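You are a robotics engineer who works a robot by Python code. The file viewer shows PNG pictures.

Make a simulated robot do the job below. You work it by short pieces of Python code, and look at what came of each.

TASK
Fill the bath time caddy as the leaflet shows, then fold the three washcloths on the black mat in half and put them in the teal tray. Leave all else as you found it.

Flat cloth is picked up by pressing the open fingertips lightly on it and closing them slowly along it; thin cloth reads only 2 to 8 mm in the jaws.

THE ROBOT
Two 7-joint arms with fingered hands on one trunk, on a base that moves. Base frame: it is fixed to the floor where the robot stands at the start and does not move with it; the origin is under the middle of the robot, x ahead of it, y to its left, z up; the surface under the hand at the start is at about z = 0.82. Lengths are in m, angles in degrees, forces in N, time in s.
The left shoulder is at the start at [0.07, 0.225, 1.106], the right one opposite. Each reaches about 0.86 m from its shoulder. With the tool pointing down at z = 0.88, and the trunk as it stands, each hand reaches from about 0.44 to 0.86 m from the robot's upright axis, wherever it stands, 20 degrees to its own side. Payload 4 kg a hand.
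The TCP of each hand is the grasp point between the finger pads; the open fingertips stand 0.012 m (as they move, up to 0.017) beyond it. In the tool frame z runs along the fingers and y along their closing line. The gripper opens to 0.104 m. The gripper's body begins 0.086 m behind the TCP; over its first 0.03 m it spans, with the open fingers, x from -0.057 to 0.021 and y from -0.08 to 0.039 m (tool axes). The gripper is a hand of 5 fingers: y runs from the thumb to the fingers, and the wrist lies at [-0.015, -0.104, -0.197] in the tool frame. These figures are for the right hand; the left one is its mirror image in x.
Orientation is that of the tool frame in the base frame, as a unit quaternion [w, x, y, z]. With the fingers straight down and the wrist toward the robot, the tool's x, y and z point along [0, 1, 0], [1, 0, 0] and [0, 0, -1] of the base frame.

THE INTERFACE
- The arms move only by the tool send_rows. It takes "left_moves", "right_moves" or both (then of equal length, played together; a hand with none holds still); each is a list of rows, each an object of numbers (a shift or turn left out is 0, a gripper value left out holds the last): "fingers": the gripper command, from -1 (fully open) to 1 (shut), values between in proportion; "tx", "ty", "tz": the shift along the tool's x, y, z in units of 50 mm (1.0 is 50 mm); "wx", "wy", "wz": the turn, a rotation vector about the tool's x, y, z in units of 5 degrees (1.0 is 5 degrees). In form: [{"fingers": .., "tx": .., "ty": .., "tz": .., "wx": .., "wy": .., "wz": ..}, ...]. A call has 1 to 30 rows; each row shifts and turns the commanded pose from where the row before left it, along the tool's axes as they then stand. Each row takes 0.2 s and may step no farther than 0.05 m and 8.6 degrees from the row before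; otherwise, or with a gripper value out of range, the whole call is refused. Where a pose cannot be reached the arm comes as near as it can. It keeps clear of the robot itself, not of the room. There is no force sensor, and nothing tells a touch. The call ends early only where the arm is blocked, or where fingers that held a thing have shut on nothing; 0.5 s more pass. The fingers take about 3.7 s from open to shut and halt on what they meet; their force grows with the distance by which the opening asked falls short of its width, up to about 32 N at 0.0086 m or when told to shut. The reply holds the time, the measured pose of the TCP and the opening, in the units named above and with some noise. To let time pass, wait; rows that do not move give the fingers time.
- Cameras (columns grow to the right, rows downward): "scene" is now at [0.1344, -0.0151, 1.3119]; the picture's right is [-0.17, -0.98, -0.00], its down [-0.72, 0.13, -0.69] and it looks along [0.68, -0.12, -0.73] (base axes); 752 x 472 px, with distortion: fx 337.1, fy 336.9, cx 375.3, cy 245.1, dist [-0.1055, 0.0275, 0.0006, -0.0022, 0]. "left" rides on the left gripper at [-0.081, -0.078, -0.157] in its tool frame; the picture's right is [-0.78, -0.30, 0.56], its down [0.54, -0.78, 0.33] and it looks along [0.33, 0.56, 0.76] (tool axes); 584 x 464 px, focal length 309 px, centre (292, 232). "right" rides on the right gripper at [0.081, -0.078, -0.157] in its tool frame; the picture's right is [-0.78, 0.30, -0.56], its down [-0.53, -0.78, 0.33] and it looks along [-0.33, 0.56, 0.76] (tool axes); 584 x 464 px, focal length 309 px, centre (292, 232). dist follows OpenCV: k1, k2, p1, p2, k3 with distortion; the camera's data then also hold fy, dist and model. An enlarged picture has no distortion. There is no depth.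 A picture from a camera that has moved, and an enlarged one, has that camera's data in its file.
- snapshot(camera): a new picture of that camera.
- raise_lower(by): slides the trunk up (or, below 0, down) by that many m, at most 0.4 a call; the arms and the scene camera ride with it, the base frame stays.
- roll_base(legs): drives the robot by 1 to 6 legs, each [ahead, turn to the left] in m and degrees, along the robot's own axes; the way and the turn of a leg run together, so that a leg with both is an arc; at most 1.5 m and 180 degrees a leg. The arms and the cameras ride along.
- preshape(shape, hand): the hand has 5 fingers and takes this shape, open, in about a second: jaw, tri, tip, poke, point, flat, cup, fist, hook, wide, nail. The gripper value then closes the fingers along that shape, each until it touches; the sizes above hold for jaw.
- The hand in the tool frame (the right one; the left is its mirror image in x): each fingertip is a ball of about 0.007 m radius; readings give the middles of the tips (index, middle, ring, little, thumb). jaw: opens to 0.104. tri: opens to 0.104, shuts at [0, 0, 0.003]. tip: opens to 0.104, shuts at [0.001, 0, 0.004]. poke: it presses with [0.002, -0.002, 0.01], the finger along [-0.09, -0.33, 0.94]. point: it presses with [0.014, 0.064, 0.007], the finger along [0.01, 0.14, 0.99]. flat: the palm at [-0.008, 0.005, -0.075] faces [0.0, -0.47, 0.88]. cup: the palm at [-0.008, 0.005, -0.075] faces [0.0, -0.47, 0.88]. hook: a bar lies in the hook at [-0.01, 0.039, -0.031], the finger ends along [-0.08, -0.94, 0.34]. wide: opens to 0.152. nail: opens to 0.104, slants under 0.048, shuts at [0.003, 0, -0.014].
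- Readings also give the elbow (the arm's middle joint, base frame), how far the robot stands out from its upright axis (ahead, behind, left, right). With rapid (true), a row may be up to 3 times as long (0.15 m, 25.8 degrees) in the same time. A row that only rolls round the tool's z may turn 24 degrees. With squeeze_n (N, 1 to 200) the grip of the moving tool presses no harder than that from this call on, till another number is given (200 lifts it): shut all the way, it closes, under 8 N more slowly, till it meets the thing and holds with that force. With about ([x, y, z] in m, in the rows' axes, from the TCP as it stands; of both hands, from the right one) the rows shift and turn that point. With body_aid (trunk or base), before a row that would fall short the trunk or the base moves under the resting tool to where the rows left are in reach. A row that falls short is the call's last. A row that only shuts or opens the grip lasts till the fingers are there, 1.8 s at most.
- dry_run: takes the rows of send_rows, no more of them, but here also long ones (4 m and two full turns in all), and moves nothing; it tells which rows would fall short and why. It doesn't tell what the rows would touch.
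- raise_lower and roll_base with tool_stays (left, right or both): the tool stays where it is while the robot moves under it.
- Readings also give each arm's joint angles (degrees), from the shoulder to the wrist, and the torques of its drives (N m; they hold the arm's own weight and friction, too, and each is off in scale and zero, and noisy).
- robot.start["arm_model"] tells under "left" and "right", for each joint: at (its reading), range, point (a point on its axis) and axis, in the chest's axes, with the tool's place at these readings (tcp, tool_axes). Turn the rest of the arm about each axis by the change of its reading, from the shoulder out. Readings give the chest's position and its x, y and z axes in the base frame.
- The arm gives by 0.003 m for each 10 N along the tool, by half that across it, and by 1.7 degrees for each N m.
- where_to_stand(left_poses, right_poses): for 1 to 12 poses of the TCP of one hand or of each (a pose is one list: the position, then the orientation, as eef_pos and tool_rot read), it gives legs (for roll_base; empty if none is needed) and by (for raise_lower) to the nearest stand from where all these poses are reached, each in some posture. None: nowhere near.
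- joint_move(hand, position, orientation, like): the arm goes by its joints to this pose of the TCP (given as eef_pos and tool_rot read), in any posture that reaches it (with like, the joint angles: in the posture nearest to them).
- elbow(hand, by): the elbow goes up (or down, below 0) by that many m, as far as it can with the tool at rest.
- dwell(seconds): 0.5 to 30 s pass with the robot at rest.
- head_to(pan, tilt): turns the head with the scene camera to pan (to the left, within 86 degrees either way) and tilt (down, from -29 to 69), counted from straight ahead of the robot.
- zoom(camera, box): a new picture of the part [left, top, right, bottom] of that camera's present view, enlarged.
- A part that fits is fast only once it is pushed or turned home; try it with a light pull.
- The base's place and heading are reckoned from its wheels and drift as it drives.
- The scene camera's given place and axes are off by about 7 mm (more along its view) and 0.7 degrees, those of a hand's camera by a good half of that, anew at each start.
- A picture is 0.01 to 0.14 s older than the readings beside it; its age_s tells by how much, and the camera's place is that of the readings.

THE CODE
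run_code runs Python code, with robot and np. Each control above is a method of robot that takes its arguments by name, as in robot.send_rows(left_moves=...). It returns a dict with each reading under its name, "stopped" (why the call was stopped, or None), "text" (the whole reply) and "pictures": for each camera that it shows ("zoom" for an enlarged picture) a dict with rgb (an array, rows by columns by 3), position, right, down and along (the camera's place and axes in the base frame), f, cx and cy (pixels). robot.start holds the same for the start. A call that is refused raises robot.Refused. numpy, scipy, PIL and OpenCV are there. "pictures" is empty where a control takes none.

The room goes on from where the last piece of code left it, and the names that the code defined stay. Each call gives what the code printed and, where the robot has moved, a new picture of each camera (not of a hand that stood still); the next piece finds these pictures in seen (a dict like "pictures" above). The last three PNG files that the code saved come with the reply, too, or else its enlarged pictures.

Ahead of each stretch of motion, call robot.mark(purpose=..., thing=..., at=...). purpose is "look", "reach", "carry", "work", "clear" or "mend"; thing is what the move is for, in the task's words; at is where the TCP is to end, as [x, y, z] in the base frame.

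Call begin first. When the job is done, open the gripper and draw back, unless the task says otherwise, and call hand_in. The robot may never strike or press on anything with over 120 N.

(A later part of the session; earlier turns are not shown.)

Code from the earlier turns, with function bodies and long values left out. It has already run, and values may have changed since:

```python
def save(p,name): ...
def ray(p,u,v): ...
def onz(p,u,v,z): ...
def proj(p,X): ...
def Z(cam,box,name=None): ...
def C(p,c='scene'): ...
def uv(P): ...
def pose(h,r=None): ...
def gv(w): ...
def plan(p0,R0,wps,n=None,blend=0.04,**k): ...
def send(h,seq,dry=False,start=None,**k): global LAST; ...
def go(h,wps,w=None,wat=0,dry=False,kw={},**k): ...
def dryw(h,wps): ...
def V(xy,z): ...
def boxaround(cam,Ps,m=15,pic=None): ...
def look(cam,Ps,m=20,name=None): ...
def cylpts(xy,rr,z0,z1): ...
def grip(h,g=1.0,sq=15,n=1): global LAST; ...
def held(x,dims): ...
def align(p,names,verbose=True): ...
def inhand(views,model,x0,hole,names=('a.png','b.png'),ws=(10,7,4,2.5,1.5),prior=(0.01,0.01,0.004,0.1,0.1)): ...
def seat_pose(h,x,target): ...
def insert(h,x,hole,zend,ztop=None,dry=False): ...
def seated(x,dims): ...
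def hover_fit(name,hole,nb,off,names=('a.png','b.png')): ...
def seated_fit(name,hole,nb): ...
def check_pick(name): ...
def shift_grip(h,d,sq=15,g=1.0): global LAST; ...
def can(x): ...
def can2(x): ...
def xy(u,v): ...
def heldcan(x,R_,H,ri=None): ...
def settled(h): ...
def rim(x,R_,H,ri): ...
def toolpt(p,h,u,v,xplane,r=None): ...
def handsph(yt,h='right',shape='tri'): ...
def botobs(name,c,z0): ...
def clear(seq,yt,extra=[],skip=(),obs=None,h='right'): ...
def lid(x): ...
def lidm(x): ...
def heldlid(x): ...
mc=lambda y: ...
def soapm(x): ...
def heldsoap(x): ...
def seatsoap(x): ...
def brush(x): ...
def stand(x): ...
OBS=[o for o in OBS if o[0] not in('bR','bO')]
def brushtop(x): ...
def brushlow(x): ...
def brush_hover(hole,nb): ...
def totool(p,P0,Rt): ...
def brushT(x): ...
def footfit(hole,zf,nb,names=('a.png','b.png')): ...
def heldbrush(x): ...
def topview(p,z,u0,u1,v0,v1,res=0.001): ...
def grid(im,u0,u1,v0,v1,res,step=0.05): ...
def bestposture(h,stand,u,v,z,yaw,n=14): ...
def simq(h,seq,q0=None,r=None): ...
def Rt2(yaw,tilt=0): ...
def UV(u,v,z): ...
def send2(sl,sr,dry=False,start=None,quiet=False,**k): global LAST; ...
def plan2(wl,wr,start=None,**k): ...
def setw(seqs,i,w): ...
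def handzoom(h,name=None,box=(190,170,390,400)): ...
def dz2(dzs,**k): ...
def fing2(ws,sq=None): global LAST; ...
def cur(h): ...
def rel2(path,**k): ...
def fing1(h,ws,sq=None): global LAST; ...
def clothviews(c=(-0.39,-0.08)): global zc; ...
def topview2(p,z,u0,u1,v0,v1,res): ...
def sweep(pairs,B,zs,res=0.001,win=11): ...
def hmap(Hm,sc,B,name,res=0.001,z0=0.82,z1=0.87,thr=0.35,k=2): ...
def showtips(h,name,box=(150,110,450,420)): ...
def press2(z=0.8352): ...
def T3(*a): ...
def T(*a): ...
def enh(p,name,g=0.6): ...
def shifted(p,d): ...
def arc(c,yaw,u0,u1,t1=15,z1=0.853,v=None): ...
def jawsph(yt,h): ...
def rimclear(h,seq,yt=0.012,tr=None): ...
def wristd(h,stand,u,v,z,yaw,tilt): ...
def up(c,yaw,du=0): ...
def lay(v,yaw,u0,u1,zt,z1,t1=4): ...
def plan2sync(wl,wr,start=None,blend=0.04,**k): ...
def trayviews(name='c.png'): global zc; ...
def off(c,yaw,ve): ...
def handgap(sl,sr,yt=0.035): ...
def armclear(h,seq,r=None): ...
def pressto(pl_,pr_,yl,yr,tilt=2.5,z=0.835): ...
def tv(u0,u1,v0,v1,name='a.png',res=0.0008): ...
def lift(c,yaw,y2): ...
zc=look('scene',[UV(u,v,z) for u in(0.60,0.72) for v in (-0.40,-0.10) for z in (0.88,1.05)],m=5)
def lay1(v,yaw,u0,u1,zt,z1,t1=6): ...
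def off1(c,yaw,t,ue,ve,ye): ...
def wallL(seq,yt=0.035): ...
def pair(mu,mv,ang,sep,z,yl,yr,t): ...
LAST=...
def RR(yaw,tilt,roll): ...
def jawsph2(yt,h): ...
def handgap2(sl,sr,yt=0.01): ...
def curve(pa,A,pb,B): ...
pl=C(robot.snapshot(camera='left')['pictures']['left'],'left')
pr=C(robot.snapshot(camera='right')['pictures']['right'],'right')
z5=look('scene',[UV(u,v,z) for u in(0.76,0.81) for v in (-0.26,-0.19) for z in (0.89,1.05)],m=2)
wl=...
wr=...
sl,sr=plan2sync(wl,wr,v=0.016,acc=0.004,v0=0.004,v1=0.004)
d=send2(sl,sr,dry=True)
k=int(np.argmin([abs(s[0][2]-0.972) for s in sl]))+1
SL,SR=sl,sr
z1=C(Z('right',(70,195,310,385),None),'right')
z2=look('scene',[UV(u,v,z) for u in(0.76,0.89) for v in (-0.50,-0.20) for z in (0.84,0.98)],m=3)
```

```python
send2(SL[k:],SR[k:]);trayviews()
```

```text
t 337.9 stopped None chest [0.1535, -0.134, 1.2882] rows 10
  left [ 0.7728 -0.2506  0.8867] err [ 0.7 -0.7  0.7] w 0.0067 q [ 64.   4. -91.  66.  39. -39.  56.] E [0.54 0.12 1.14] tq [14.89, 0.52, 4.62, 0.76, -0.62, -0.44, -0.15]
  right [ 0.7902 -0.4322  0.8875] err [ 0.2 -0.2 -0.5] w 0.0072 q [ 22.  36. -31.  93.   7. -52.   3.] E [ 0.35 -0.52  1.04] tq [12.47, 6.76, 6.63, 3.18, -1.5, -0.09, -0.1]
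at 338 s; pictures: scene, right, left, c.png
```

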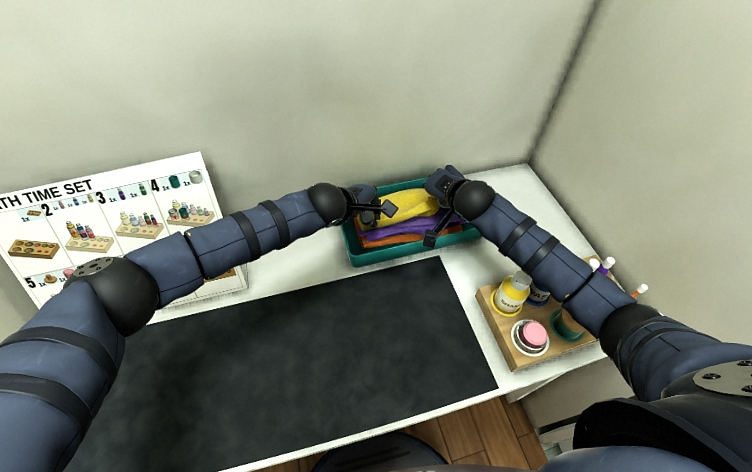

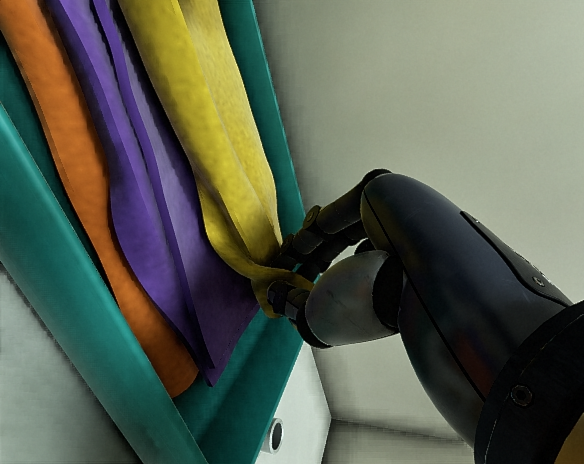

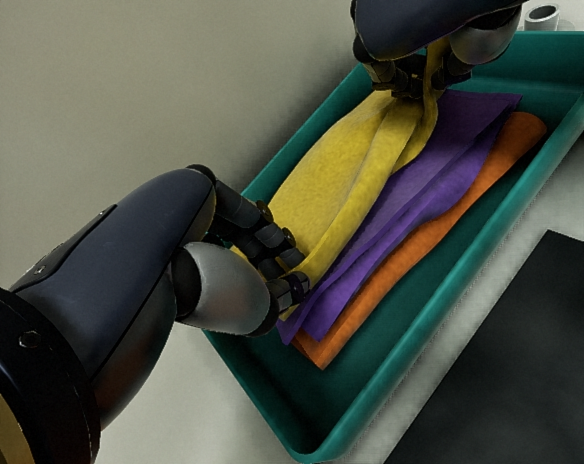

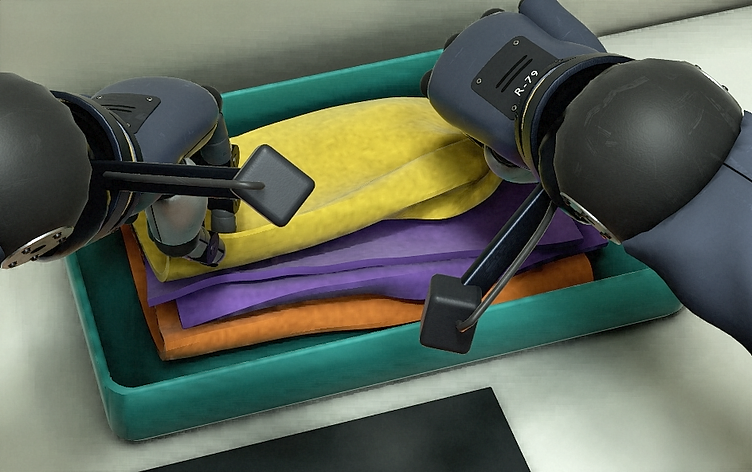

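```python
pl=C(robot.snapshot(camera='left')['pictures']['left'],'left');pr=C(robot.snapshot(camera='right')['pictures']['right'],'right')
curve(zc,[(240,137),(280,122),(330,108),(380,98),(420,97)],pl,[(268,205),(285,178),(305,155),(325,133),(350,112),(372,94)])
curve(zc,[(230,266),(290,252),(350,232),(390,219),(450,215),(490,195)],pl,[(310,290),(330,265),(355,230),(380,190),(395,172),(420,150),(436,125),(438,105)])
z3=C(Z('left',(200,60,480,340),None),'left');enh(z3,'b.png',0.6)
z1=C(Z('right',(150,120,350,360),None),'right');enh(z1,'a.png',0.6)
```

```text
(240, 137) [271. 200.] [ 0.856 -0.292  0.872] 0.0001
(280, 122) [286. 177.] [ 0.859 -0.316  0.874] 0.0
(330, 108) [307. 153.] [ 0.87  -0.35   0.864] 0.0001
(380, 98) [328. 131.] [ 0.874 -0.383  0.86 ] 0.0
(420, 97) [347. 115.] [ 0.867 -0.405  0.861] 0.0
len [0.025 0.062 0.095 0.119]
(230, 266) [318. 279.] [ 0.777 -0.264  0.86 ] 0.0
(290, 252) [347. 242.] [ 0.784 -0.3    0.85 ] 0.0
(350, 232) [371. 204.] [ 0.788 -0.336  0.851] 0.0
(390, 219) [389. 179.] [ 0.786 -0.358  0.858] 0.0
(450, 215) [413. 156.] [ 0.797 -0.401  0.835] 0.0
(490, 195) [436. 121.] [ 0.781 -0.414  0.866] 0.0001
len [0.039 0.075 0.098 0.148 0.185]
at 338 s; pictures: b.png, a.png
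```

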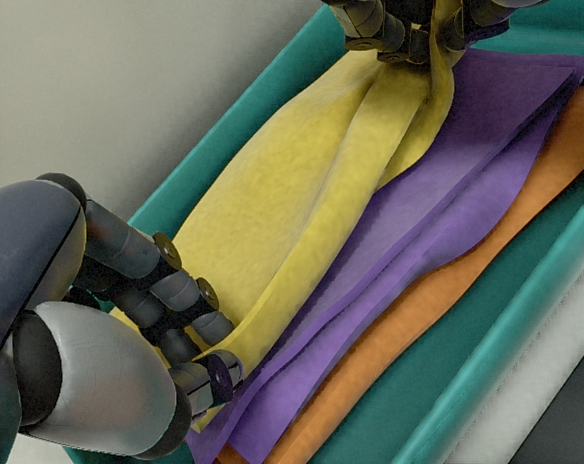

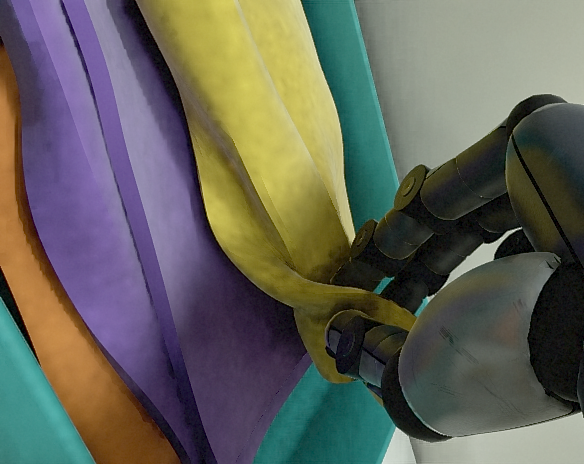

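```python
s1l=[[UV(0.769,-0.25,0.882),RR(-28,7,10),None],[UV(0.765,-0.25,0.877),RR(-28,8,10),None]]
s1r=[[UV(0.785,-0.432,0.884),RR(22,8,30),None],[UV(0.779,-0.432,0.879),RR(20,10,28),None]]
st={'left':(s1l[-1][0],s1l[-1][1]),'right':(s1r[-1][0],s1r[-1][1])}
wl=[(UV(0.755,-0.25,0.889),RR(-28,7,10),0.01),(UV(0.735,-0.248,0.915),RR(-27,5,9),0.02),(UV(0.68,-0.16,0.975),RR(-22,3,4),0.06),(UV(0.61,0.06,0.985),Rt2(-14,2))]
wr=[(UV(0.767,-0.432,0.891),RR(20,9,27),0.01),(UV(0.745,-0.432,0.92),RR(20,7,24),0.02),(UV(0.68,-0.36,0.99),RR(19,4,10),0.06),(UV(0.585,-0.14,0.985),Rt2(18,2))]
sl,sr=plan2sync(wl,wr,start=st,v=0.04,acc=0.008,v0=0.004,v1=0.008)
setw((sl,sr),5,0.07)
d=send2(s1l+sl,s1r+sr,dry=True);print(len(sl),d,handgap2(s1l+sl,s1r+sr,0.022),handgap2(sl[5:],sr[5:],0.043),rimclear('left',s1l+sl[:6],0.022),rimclear('right',s1r+sr[:6],0.022),rimclear('left',sl[6:],0.043),rimclear('right',sr[6:],0.043))
print(armclear('left',s1l+sl),armclear('right',s1r+sr),clear(s1r+sr,0.04))
```

```text
15 every row is in reach (0.0264, 0.029) (0.0282, 0.029) {'front': (0.016, 3), 'left': (0.029, 1)} {'front': (0.02, 1)} {} {}
({'wallL': (0.049, 16)}, array([0.41, 0.39, 1.22]), array([ 67.,  62., -90., 135.,  31., -67.,  71.])) ({'yellowcap': (0.024, 1)}, array([ 0.36, -0.4 ,  0.99]), array([  20.,   14.,  -45.,  130.,    6., -100.,   33.])) {}
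at 338 s; pictures: scene
```

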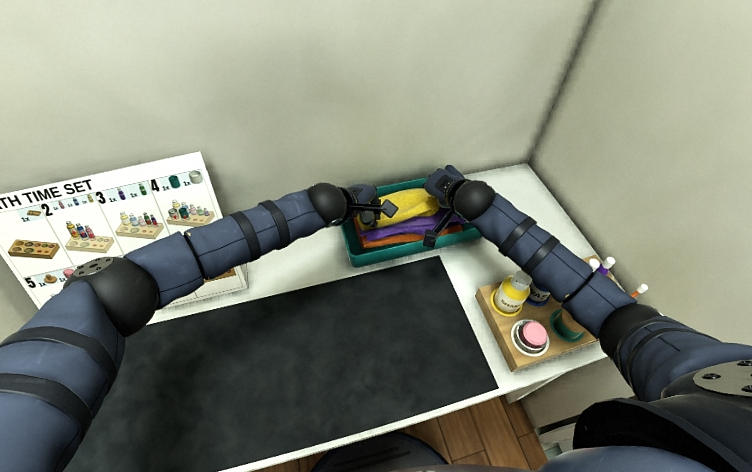

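```python
s1r=[[UV(0.785,-0.432,0.884),RR(22,6,29),None],[UV(0.779,-0.432,0.880),RR(20,7,27),None]]
send2(s1l,s1r)
robot.mark(purpose='clear',thing='yellow washcloth',at=[float(x) for x in wr[-1][0]])
fing2([0.03])
wr[0]=(UV(0.767,-0.432,0.892),RR(20,7,26),0.01)
sl,sr=plan2sync(wl,wr,v=0.04,acc=0.008,v0=0.004,v1=0.008);setw((sl,sr),5,0.07)
print(armclear('right',sr))
send2(sl,sr);trayviews()
```

```text
t 338.7 stopped None chest [0.1534, -0.134, 1.2882] rows 2
  left [ 0.7644 -0.2492  0.8776] err [-0.4  0.9  0.6] w 0.0067 q [ 62.   6. -91.  68.  33. -39.  60.] E [0.54 0.12 1.13] tq [14.4, 1.03, 5.2, 1.22, -0.66, -0.44, -0.08]
  right [ 0.7794 -0.4319  0.8803] err [0.4 0.  0.3] w 0.0072 q [ 20.  35. -28.  93.   9. -54.   6.] E [ 0.35 -0.52  1.04] tq [11.76, 6.87, 6.42, 3.44, -1.53, -0.01, -0.08]
t 339.8 None
  left [ 0.7646 -0.2467  0.8764] w 0.0306 [[-0.0062, 0.0218, 0.0039], [0.0112, 0.0216, 0.0039], [0.0266, 0.0219, -0.0007], [0.0435, 0.0242, -0.0118], [0.0005, -0.0243, 0.0029]]
  right [ 0.7793 -0.4344  0.8798] w 0.0302 [[0.0064, 0.0228, 0.004], [-0.0108, 0.0232, 0.0037], [-0.028, 0.0224, -0.0006], [-0.044, 0.0237, -0.0127], [0.0001, -0.0234, 0.0031]]
({'yellowcap': (0.036, 0)}, array([ 0.36, -0.4 ,  0.99]), array([  20.,   14.,  -45.,  130.,    6., -100.,   33.]))
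t 343.3 stopped None chest [0.1534, -0.1334, 1.289] rows 15
  left [0.6115 0.0603 0.9848] err [ 1.5  0.1 -0.2] w 0.0692 q [ 68.  62. -90. 135.  31. -66.  71.] E [0.41 0.39 1.22] tq [9.53, 2.71, 5.42, 2.13, -0.67, 0.26, -0.03]
  right [ 0.5841 -0.141   0.9874] err [-1.  -0.9  2.4] w 0.0697 q [  21.   15.  -45.  131.    7. -100.   34.] E [ 0.37 -0.41  0.99] tq [8.4, -1.45, 2.9, 4.71, -0.29, 0.7, 0.03]
at 343 s; pictures: scene, right, left, c.png
```

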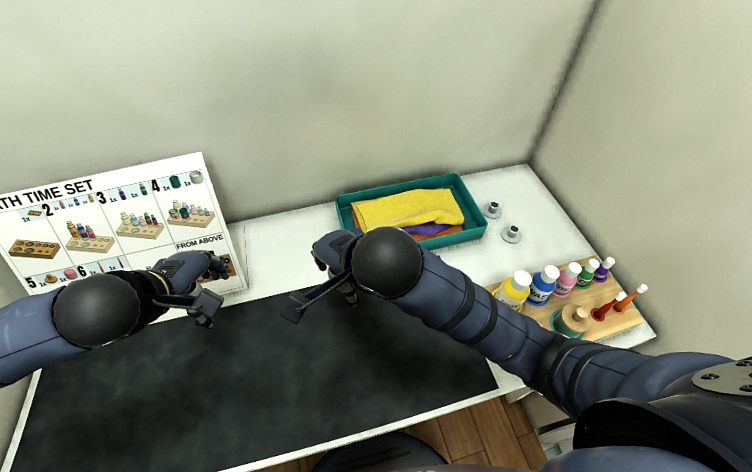

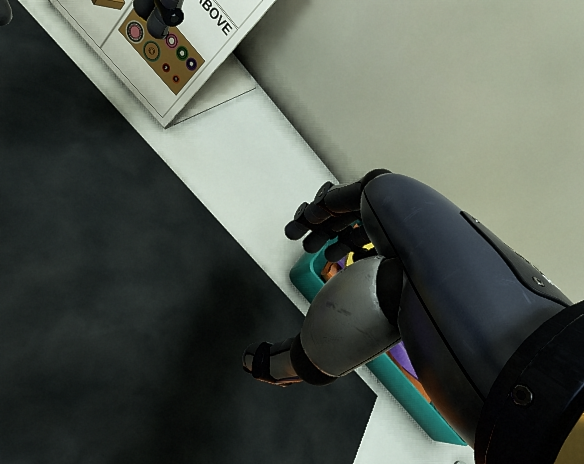

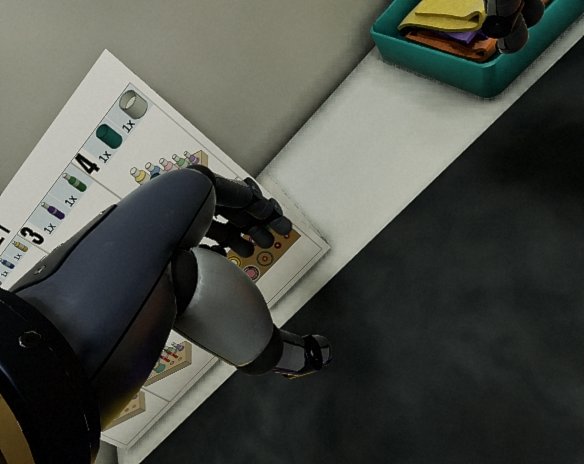

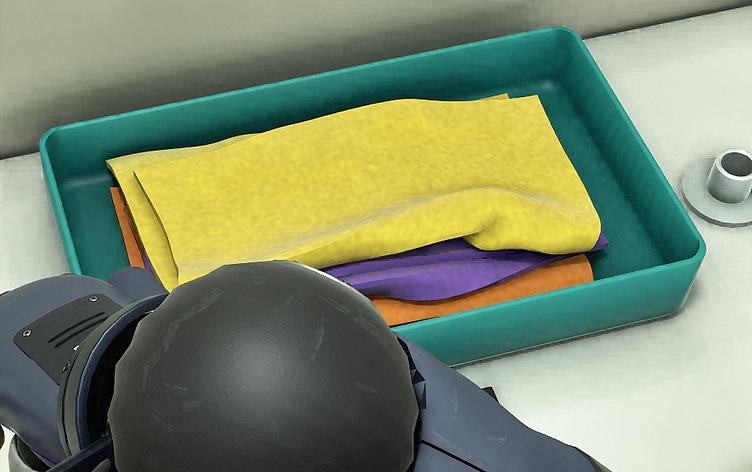

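```python
for n,q,z in [('botL',(107,160),0.853),('topL',(135,169),0.860),('botR',(507,94),0.856),('topR',(538,96),0.860),('foldR',(595,248),0.856),('fold',(470,238),0.86),('fold',(330,255),0.86),('foldL',(178,285),0.86),('far',(400,99),0.86)]:
    print(n,np.round(uv(onz(zc,*q,z)),4))
z3=C(Z('left',(365,0,525,105),None),'left');enh(z3,'a.png',0.6)
zk=look('scene',[UV(u,v,z) for u in(0.39,0.70) for v in (-0.74,-0.41) for z in (0.82,0.96)],m=3,name='b.png')
```

```text
botL [ 0.8758 -0.2177]
topL [ 0.8583 -0.2305]
botR [ 0.8601 -0.458 ]
topR [ 0.85   -0.4728]
foldR [ 0.7372 -0.4599]
fold [ 0.7594 -0.3951]
fold [ 0.7687 -0.3178]
foldL [ 0.7711 -0.2333]
far [ 0.8698 -0.3938]
at 343 s; pictures: a.png, b.png
```

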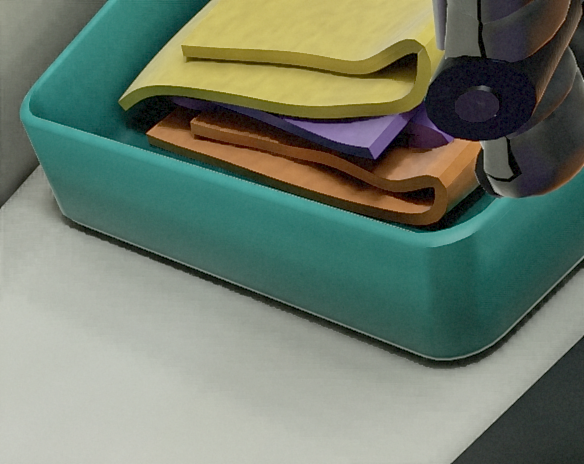

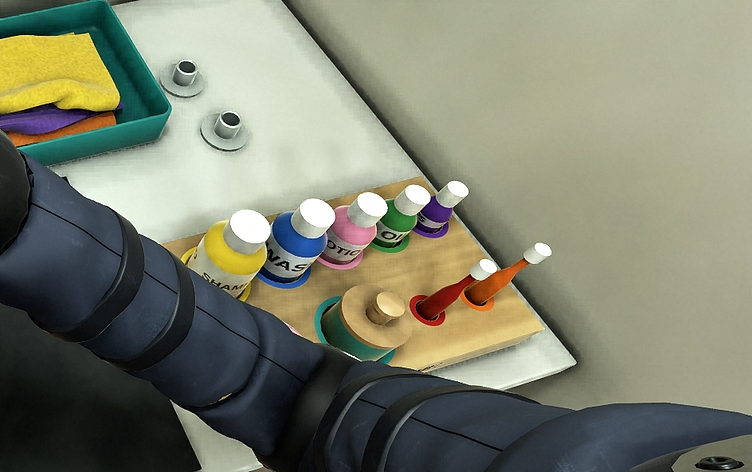

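```python
def onv(p,x,y,v):
    o,d=ray(p,x,y);o2=np.array(uv(o));d2=np.array(uv(o+d))-o2;t=(v-o2[1])/d2[1];X=o+t*d;return np.round([*uv(X),X[2]],4)
print('corners');T((z3,(183,46)),(zc,(135,169)));T((z3,(120,100)),(zc,(107,160)));T((z3,(372,148)),(zc,(146,268)))
for n,q,v in [('top mid',(360,62),-0.23),('bulb top',(415,39),-0.228),('bulb front',(430,75),-0.226),('bottom',(390,116),-0.222),('bottom mid',(220,103),-0.22),('o top',(435,178),-0.219),('o bottom',(425,225),-0.217)]:
    print(n,onv(z3,*q,v))
z6=C(Z('scene',(345,170,490,261),None),'scene');enh(z6,'c.png',0.9)
```

```text
corners
[ 0.8585 -0.2303  0.8604] [0.0004 0.0004]
[ 0.8854 -0.2188  0.8435] [0.0007 0.0007]
[ 0.7813 -0.2213  0.8522] [0.0094 0.0094]
top mid [ 0.7813 -0.23    0.869 ]
bulb top [ 0.7582 -0.228   0.8825]
bulb front [ 0.7525 -0.226   0.8741]
bottom [ 0.7641 -0.222   0.8616]
bottom mid [ 0.8332 -0.22    0.8528]
o top [ 0.7475 -0.219   0.8465]
o bottom [ 0.7513 -0.217   0.8292]
at 343 s; pictures: c.png
```

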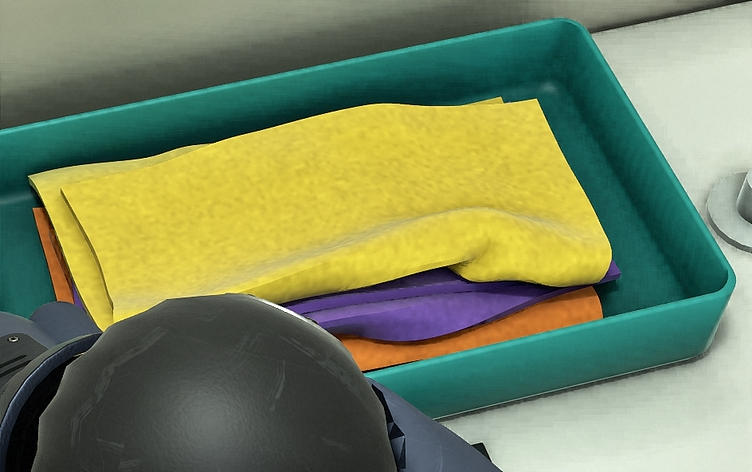

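```python
Rs_=Rt2(25,12)
seq=plan(*pose('right'),[(UV(0.76,-0.235,0.96),Rt2(23,9),0.06),(UV(0.833,-0.254,0.905),Rs_,0.025),(UV(0.835,-0.254,0.878),Rs_)],v=0.035,v1=0.005)
seq[0][2]=gv(0.014)
seq+=[[UV(0.835,-0.254,0.873),Rs_,None],[UV(0.835,-0.254,0.869),Rs_,None]]
end=[[UV(0.855,-0.241,0.866),Rs_,None]]
d=send('right',seq+end,dry=True);print(len(seq),d,rimclear('right',seq[:7],0.04),rimclear('right',seq[7:]+end,0.014),armclear('right',seq),handgap2([[*pose('left'),None]]*len(seq),seq,0.04))
if 'every row' in d:
    robot.mark(purpose='work',thing='yellow washcloth',at=[float(x) for x in end[0][0]])
    send('right',seq);print(LAST['right_fingertips'],LAST['right_joint torques'])
    z3=C(Z('left',(365,0,525,105),None),'left');enh(z3,'a.png',0.6)
    enh(handzoom('right',box=(150,130,370,350)),'b.png',0.7)
```

```text
14 every row is in reach {} {'back': (-0.0, 7)} ({'yellowcap': (0.031, 13)}, array([ 0.42, -0.44,  1.04]), array([ 33.,  20., -34.,  74.,  35., -45.,  -2.])) (0.0377, 0.225)
t 346.5 stopped None | right [0.7866, -0.3794, 0.8689] [0.063, 0.599, 0.794, 0.083] w 0.0127 q [33.1, 20.1, -33.7, 74.2, 34.6, -45.1, -2.1] elbow [0.35, -0.5, 1.035] chest [0.1534, -0.1338, 1.289]
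  err mm [ 0.6  0.  -0.1] deg [-0.04  0.03 -0.22] rows 14
[[0.0069, 0.0137, 0.0046], [-0.0113, 0.0148, 0.0041], [-0.0285, 0.0144, -0.0001], [-0.0435, 0.0167, -0.0115], [-0.0004, -0.0147, 0.0032]] [14.92, 0.61, 3.81, 5.82, 0.04, 0.88, 0.08]
at 347 s; pictures: scene, right, a.png, b.png
```

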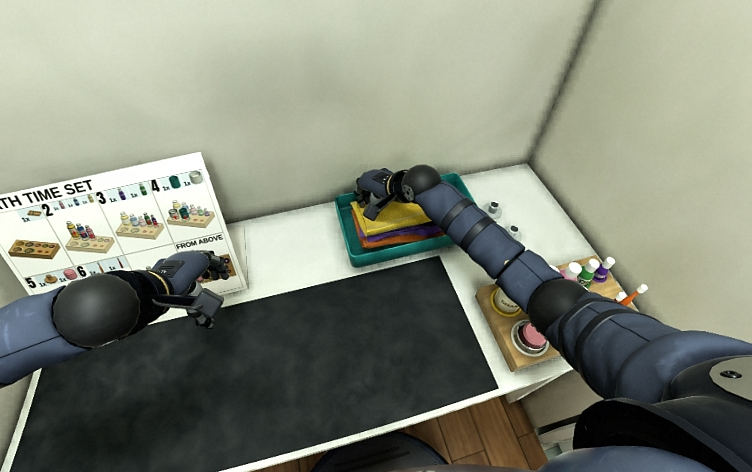

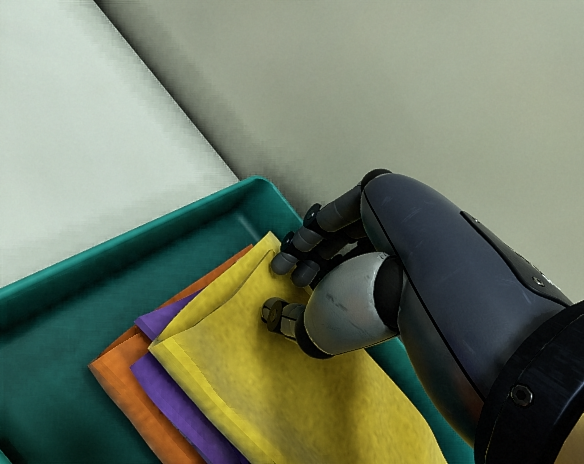

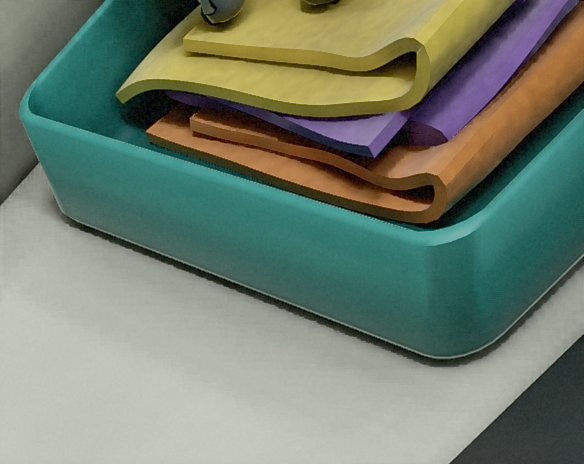

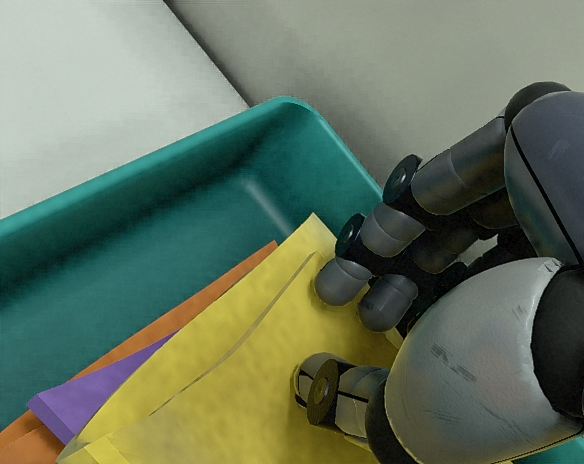

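```python
def thumbpose(tu,tv,z,yaw): 
    a=np.radians(yaw);return [UV(tu+0.014*np.cos(a),tv+0.014*np.sin(a),z),Rt2(yaw,12),None]
seq=[thumbpose(0.8225,-0.26,0.866,23),thumbpose(0.827,-0.257,0.8655,20),thumbpose(0.832,-0.2535,0.8655,17)]
print(rimclear('right',seq+[thumbpose(0.842,-0.247,0.8655,10)],0.014))
send('right',seq);print(LAST['right_fingertips'],LAST['right_joint torques'])
z3=C(Z('left',(365,0,525,105),None),'left');enh(z3,'a.png',0.6)
enh(handzoom('right',box=(150,130,370,350)),'b.png',0.7)
```

```text
{'back': (0.004, 3)}
t 347.8 stopped None | right [0.7966, -0.3766, 0.8663] [0.069, 0.651, 0.752, 0.082] w 0.0125 q [32.2, 16.1, -31.4, 73.5, 22.7, -46.0, 8.1] elbow [0.353, -0.479, 1.027] chest [0.1533, -0.134, 1.289]
  err mm [-0.4 -0.1  0.8] deg [ 0.21 -0.27  0.1 ] rows 3
[[0.0069, 0.0137, 0.0046], [-0.0113, 0.0148, 0.0041], [-0.0285, 0.0144, -0.0001], [-0.0435, 0.0167, -0.0115], [-0.0004, -0.0147, 0.0032]] [14.76, 0.51, 3.09, 5.81, 0.07, 0.87, 0.03]
at 348 s; pictures: scene, right, a.png, b.png
```

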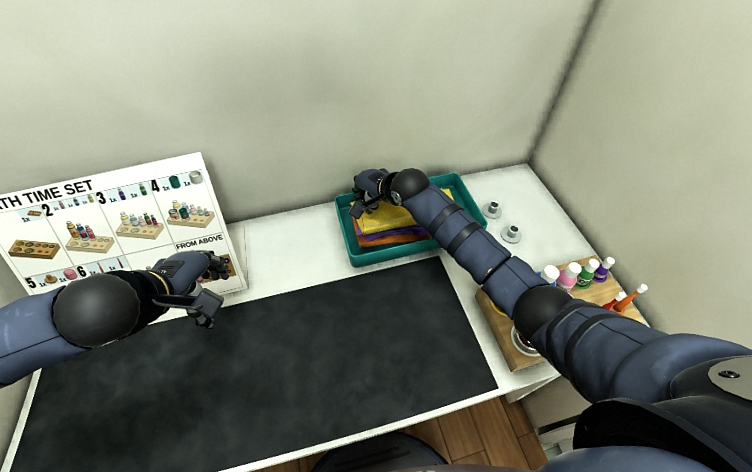

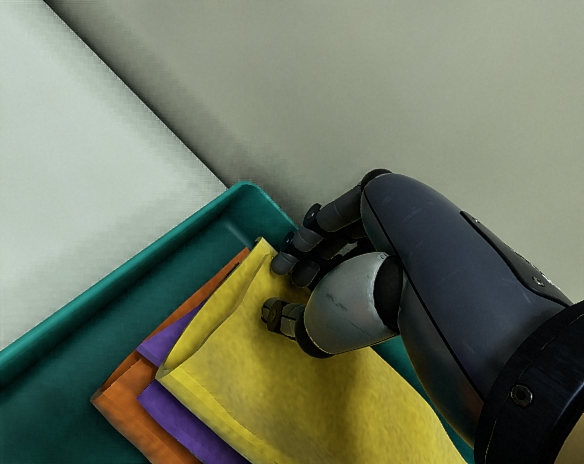

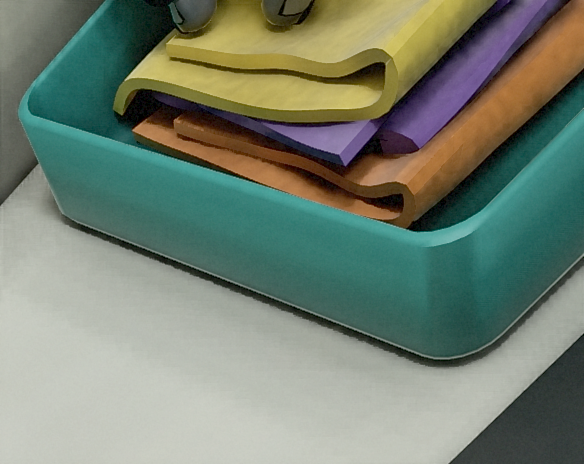

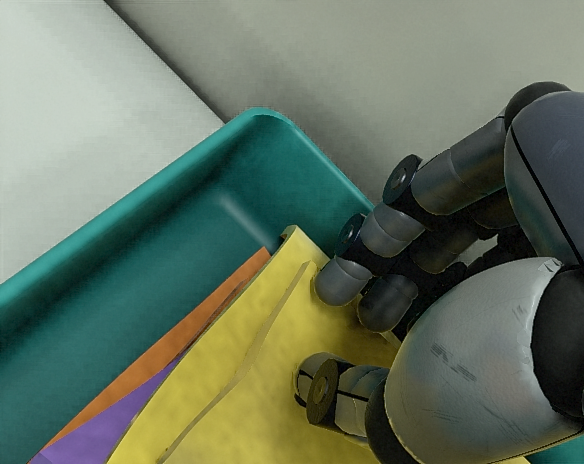

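```python
cr,Rr=cur('right')
seq=plan(*pose('right'),[(UV(cr[0]-0.003,cr[1],0.90),Rr,0.02),(UV(0.76,-0.22,0.965),Rt2(18,7),0.06),(UV(0.565,-0.125,0.97),Rt2(18,2))],v=0.04,v0=0.005)
seq[3][2]=gv(0.07)
d=send('right',seq,dry=True);print(len(seq),d,rimclear('right',seq[:4],0.014),rimclear('right',seq[4:],0.043),armclear('right',seq),handgap2([[*pose('left'),None]]*len(seq),seq,0.043))
if 'every row' in d:
    robot.mark(purpose='clear',thing='yellow washcloth',at=[float(x) for x in seq[-1][0]])
    send('right',seq);trayviews()
    z3=C(Z('left',(365,0,525,105),None),'left');enh(z3,'a.png',0.6)
```

```text
12 every row is in reach {'back': (0.016, 0)} {} ({'yellowcap': (0.039, 0)}, array([ 0.34, -0.39,  0.98]), array([ 16.,  12., -48., 131.,  -0., -99.,  33.])) (0.0264, 0.0266)
t 350.7 stopped None | right [0.5393, -0.211, 0.9698] [0.013, 0.648, 0.761, 0.013] w 0.0732 q [16.0, 12.3, -47.9, 130.7, -0.3, -98.6, 33.1] elbow [0.276, -0.44, 0.979] chest [0.1533, -0.1338, 1.2887]
  err mm [ 0.3 -0.6 -0.2] deg [-0.15 -0.13  0.02] rows 12
at 351 s; pictures: scene, right, c.png, a.png
```

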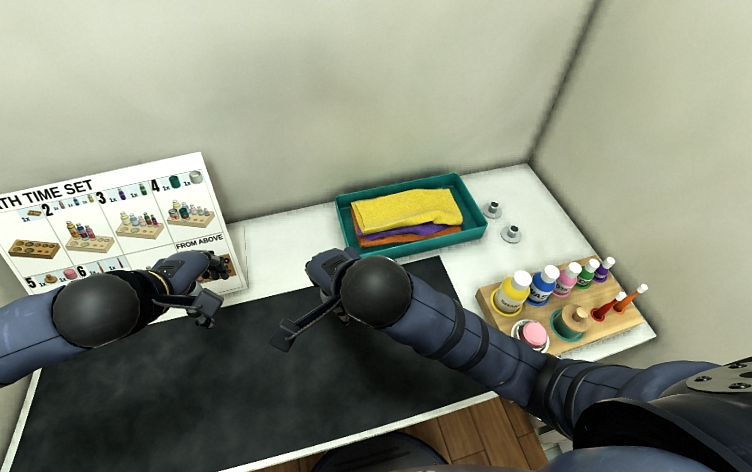

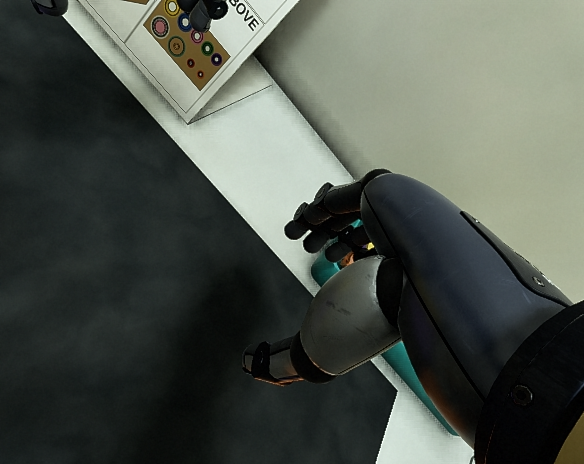

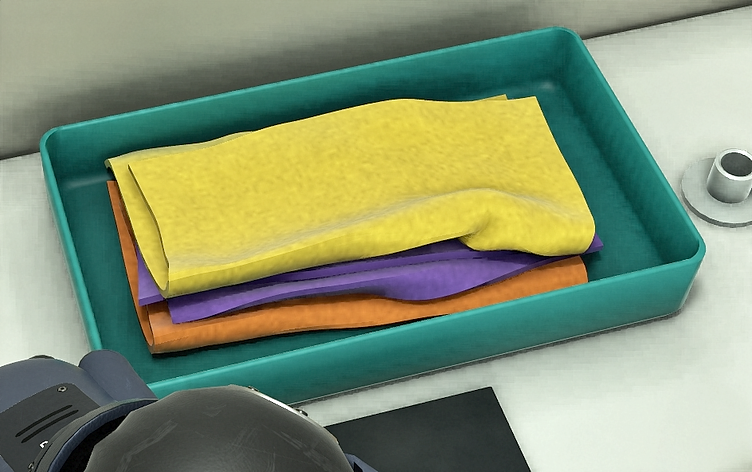

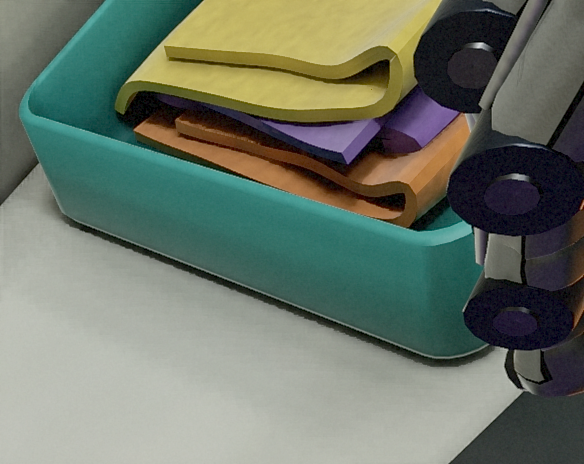

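```python
a=T((z3,(166,46)),(zc,(128,164)));b=T((z3,(116,110)),(zc,(107,167)));print('yellow left gap plan/3D',np.linalg.norm((a-b)[:2]),np.linalg.norm(a-b))
a=T((z3,(177,120)),(zc,(123,195)));b=T((z3,(134,130)),(zc,(108,182)));print('orange left',np.linalg.norm((a-b)[:2]))
a=T((z3,(345,152)),(zc,(140,298)));b=T((z3,(385,140)),(zc,(171,318)));print('purple left',np.linalg.norm((a-b)[:2]))
zk=look('scene',[UV(u,v,z) for u in(0.39,0.60) for v in (-0.74,-0.41) for z in (0.82,0.96)],m=3,name='b.png')
zl_=look('scene',[UV(u,v,z) for u in(0.71,0.85) for v in (0.05,0.47) for z in (0.82,1.09)],m=3,name='a.png')
for n,c,r0,zt in OBS:
    if 'cap' in n or n in('knob','soap','bR','bO'): print(n,np.round(proj(zk,np.array([[c[0],c[1],zt]]))[0]))
```

```text
[ 0.8616 -0.2268  0.8628] [0.0006 0.0006]
[ 0.8857 -0.2174  0.8394] [0.0021 0.0021]
yellow left gap plan/3D 0.025812976376987012 0.03481929154537169
[ 0.8627 -0.2227  0.8358] [0.0002 0.0002]
[ 0.8786 -0.2165  0.8331] [0.0013 0.0013]
orange left 0.017115588972517852
[ 0.7713 -0.2119  0.8563] [0.0002 0.0002]
[ 0.7663 -0.2255  0.8463] [0.0045 0.0045]
purple left 0.014453065328815951
yellowcap [204. 178.]
bluecap [283. 162.]
pinkcap [350. 150.]
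greencap [406. 141.]
purplecap [452. 134.]
knob [371. 270.]
soap [242. 319.]
bR [493. 222.]
bO [559. 203.]
at 351 s; pictures: b.png, a.png
```

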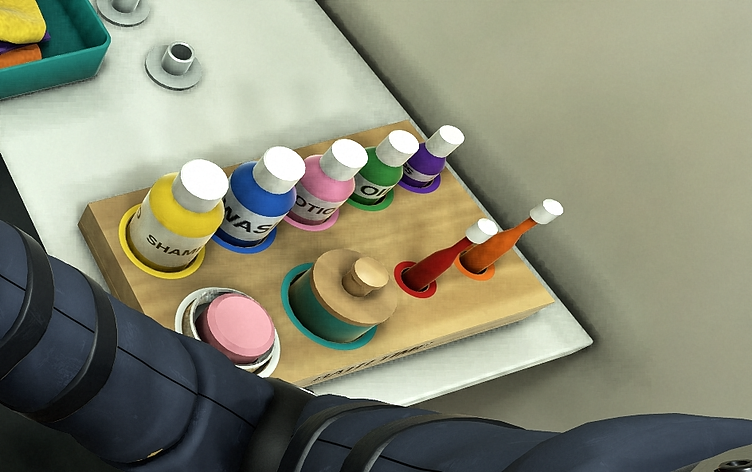

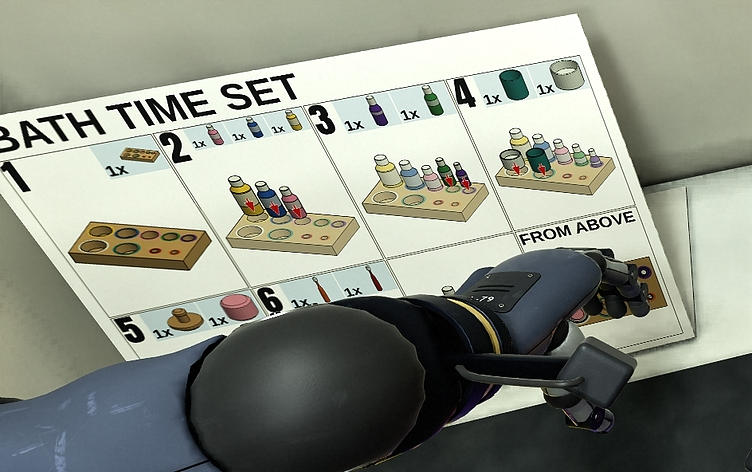

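Request:
hand_in()

```text
Handed in.
```

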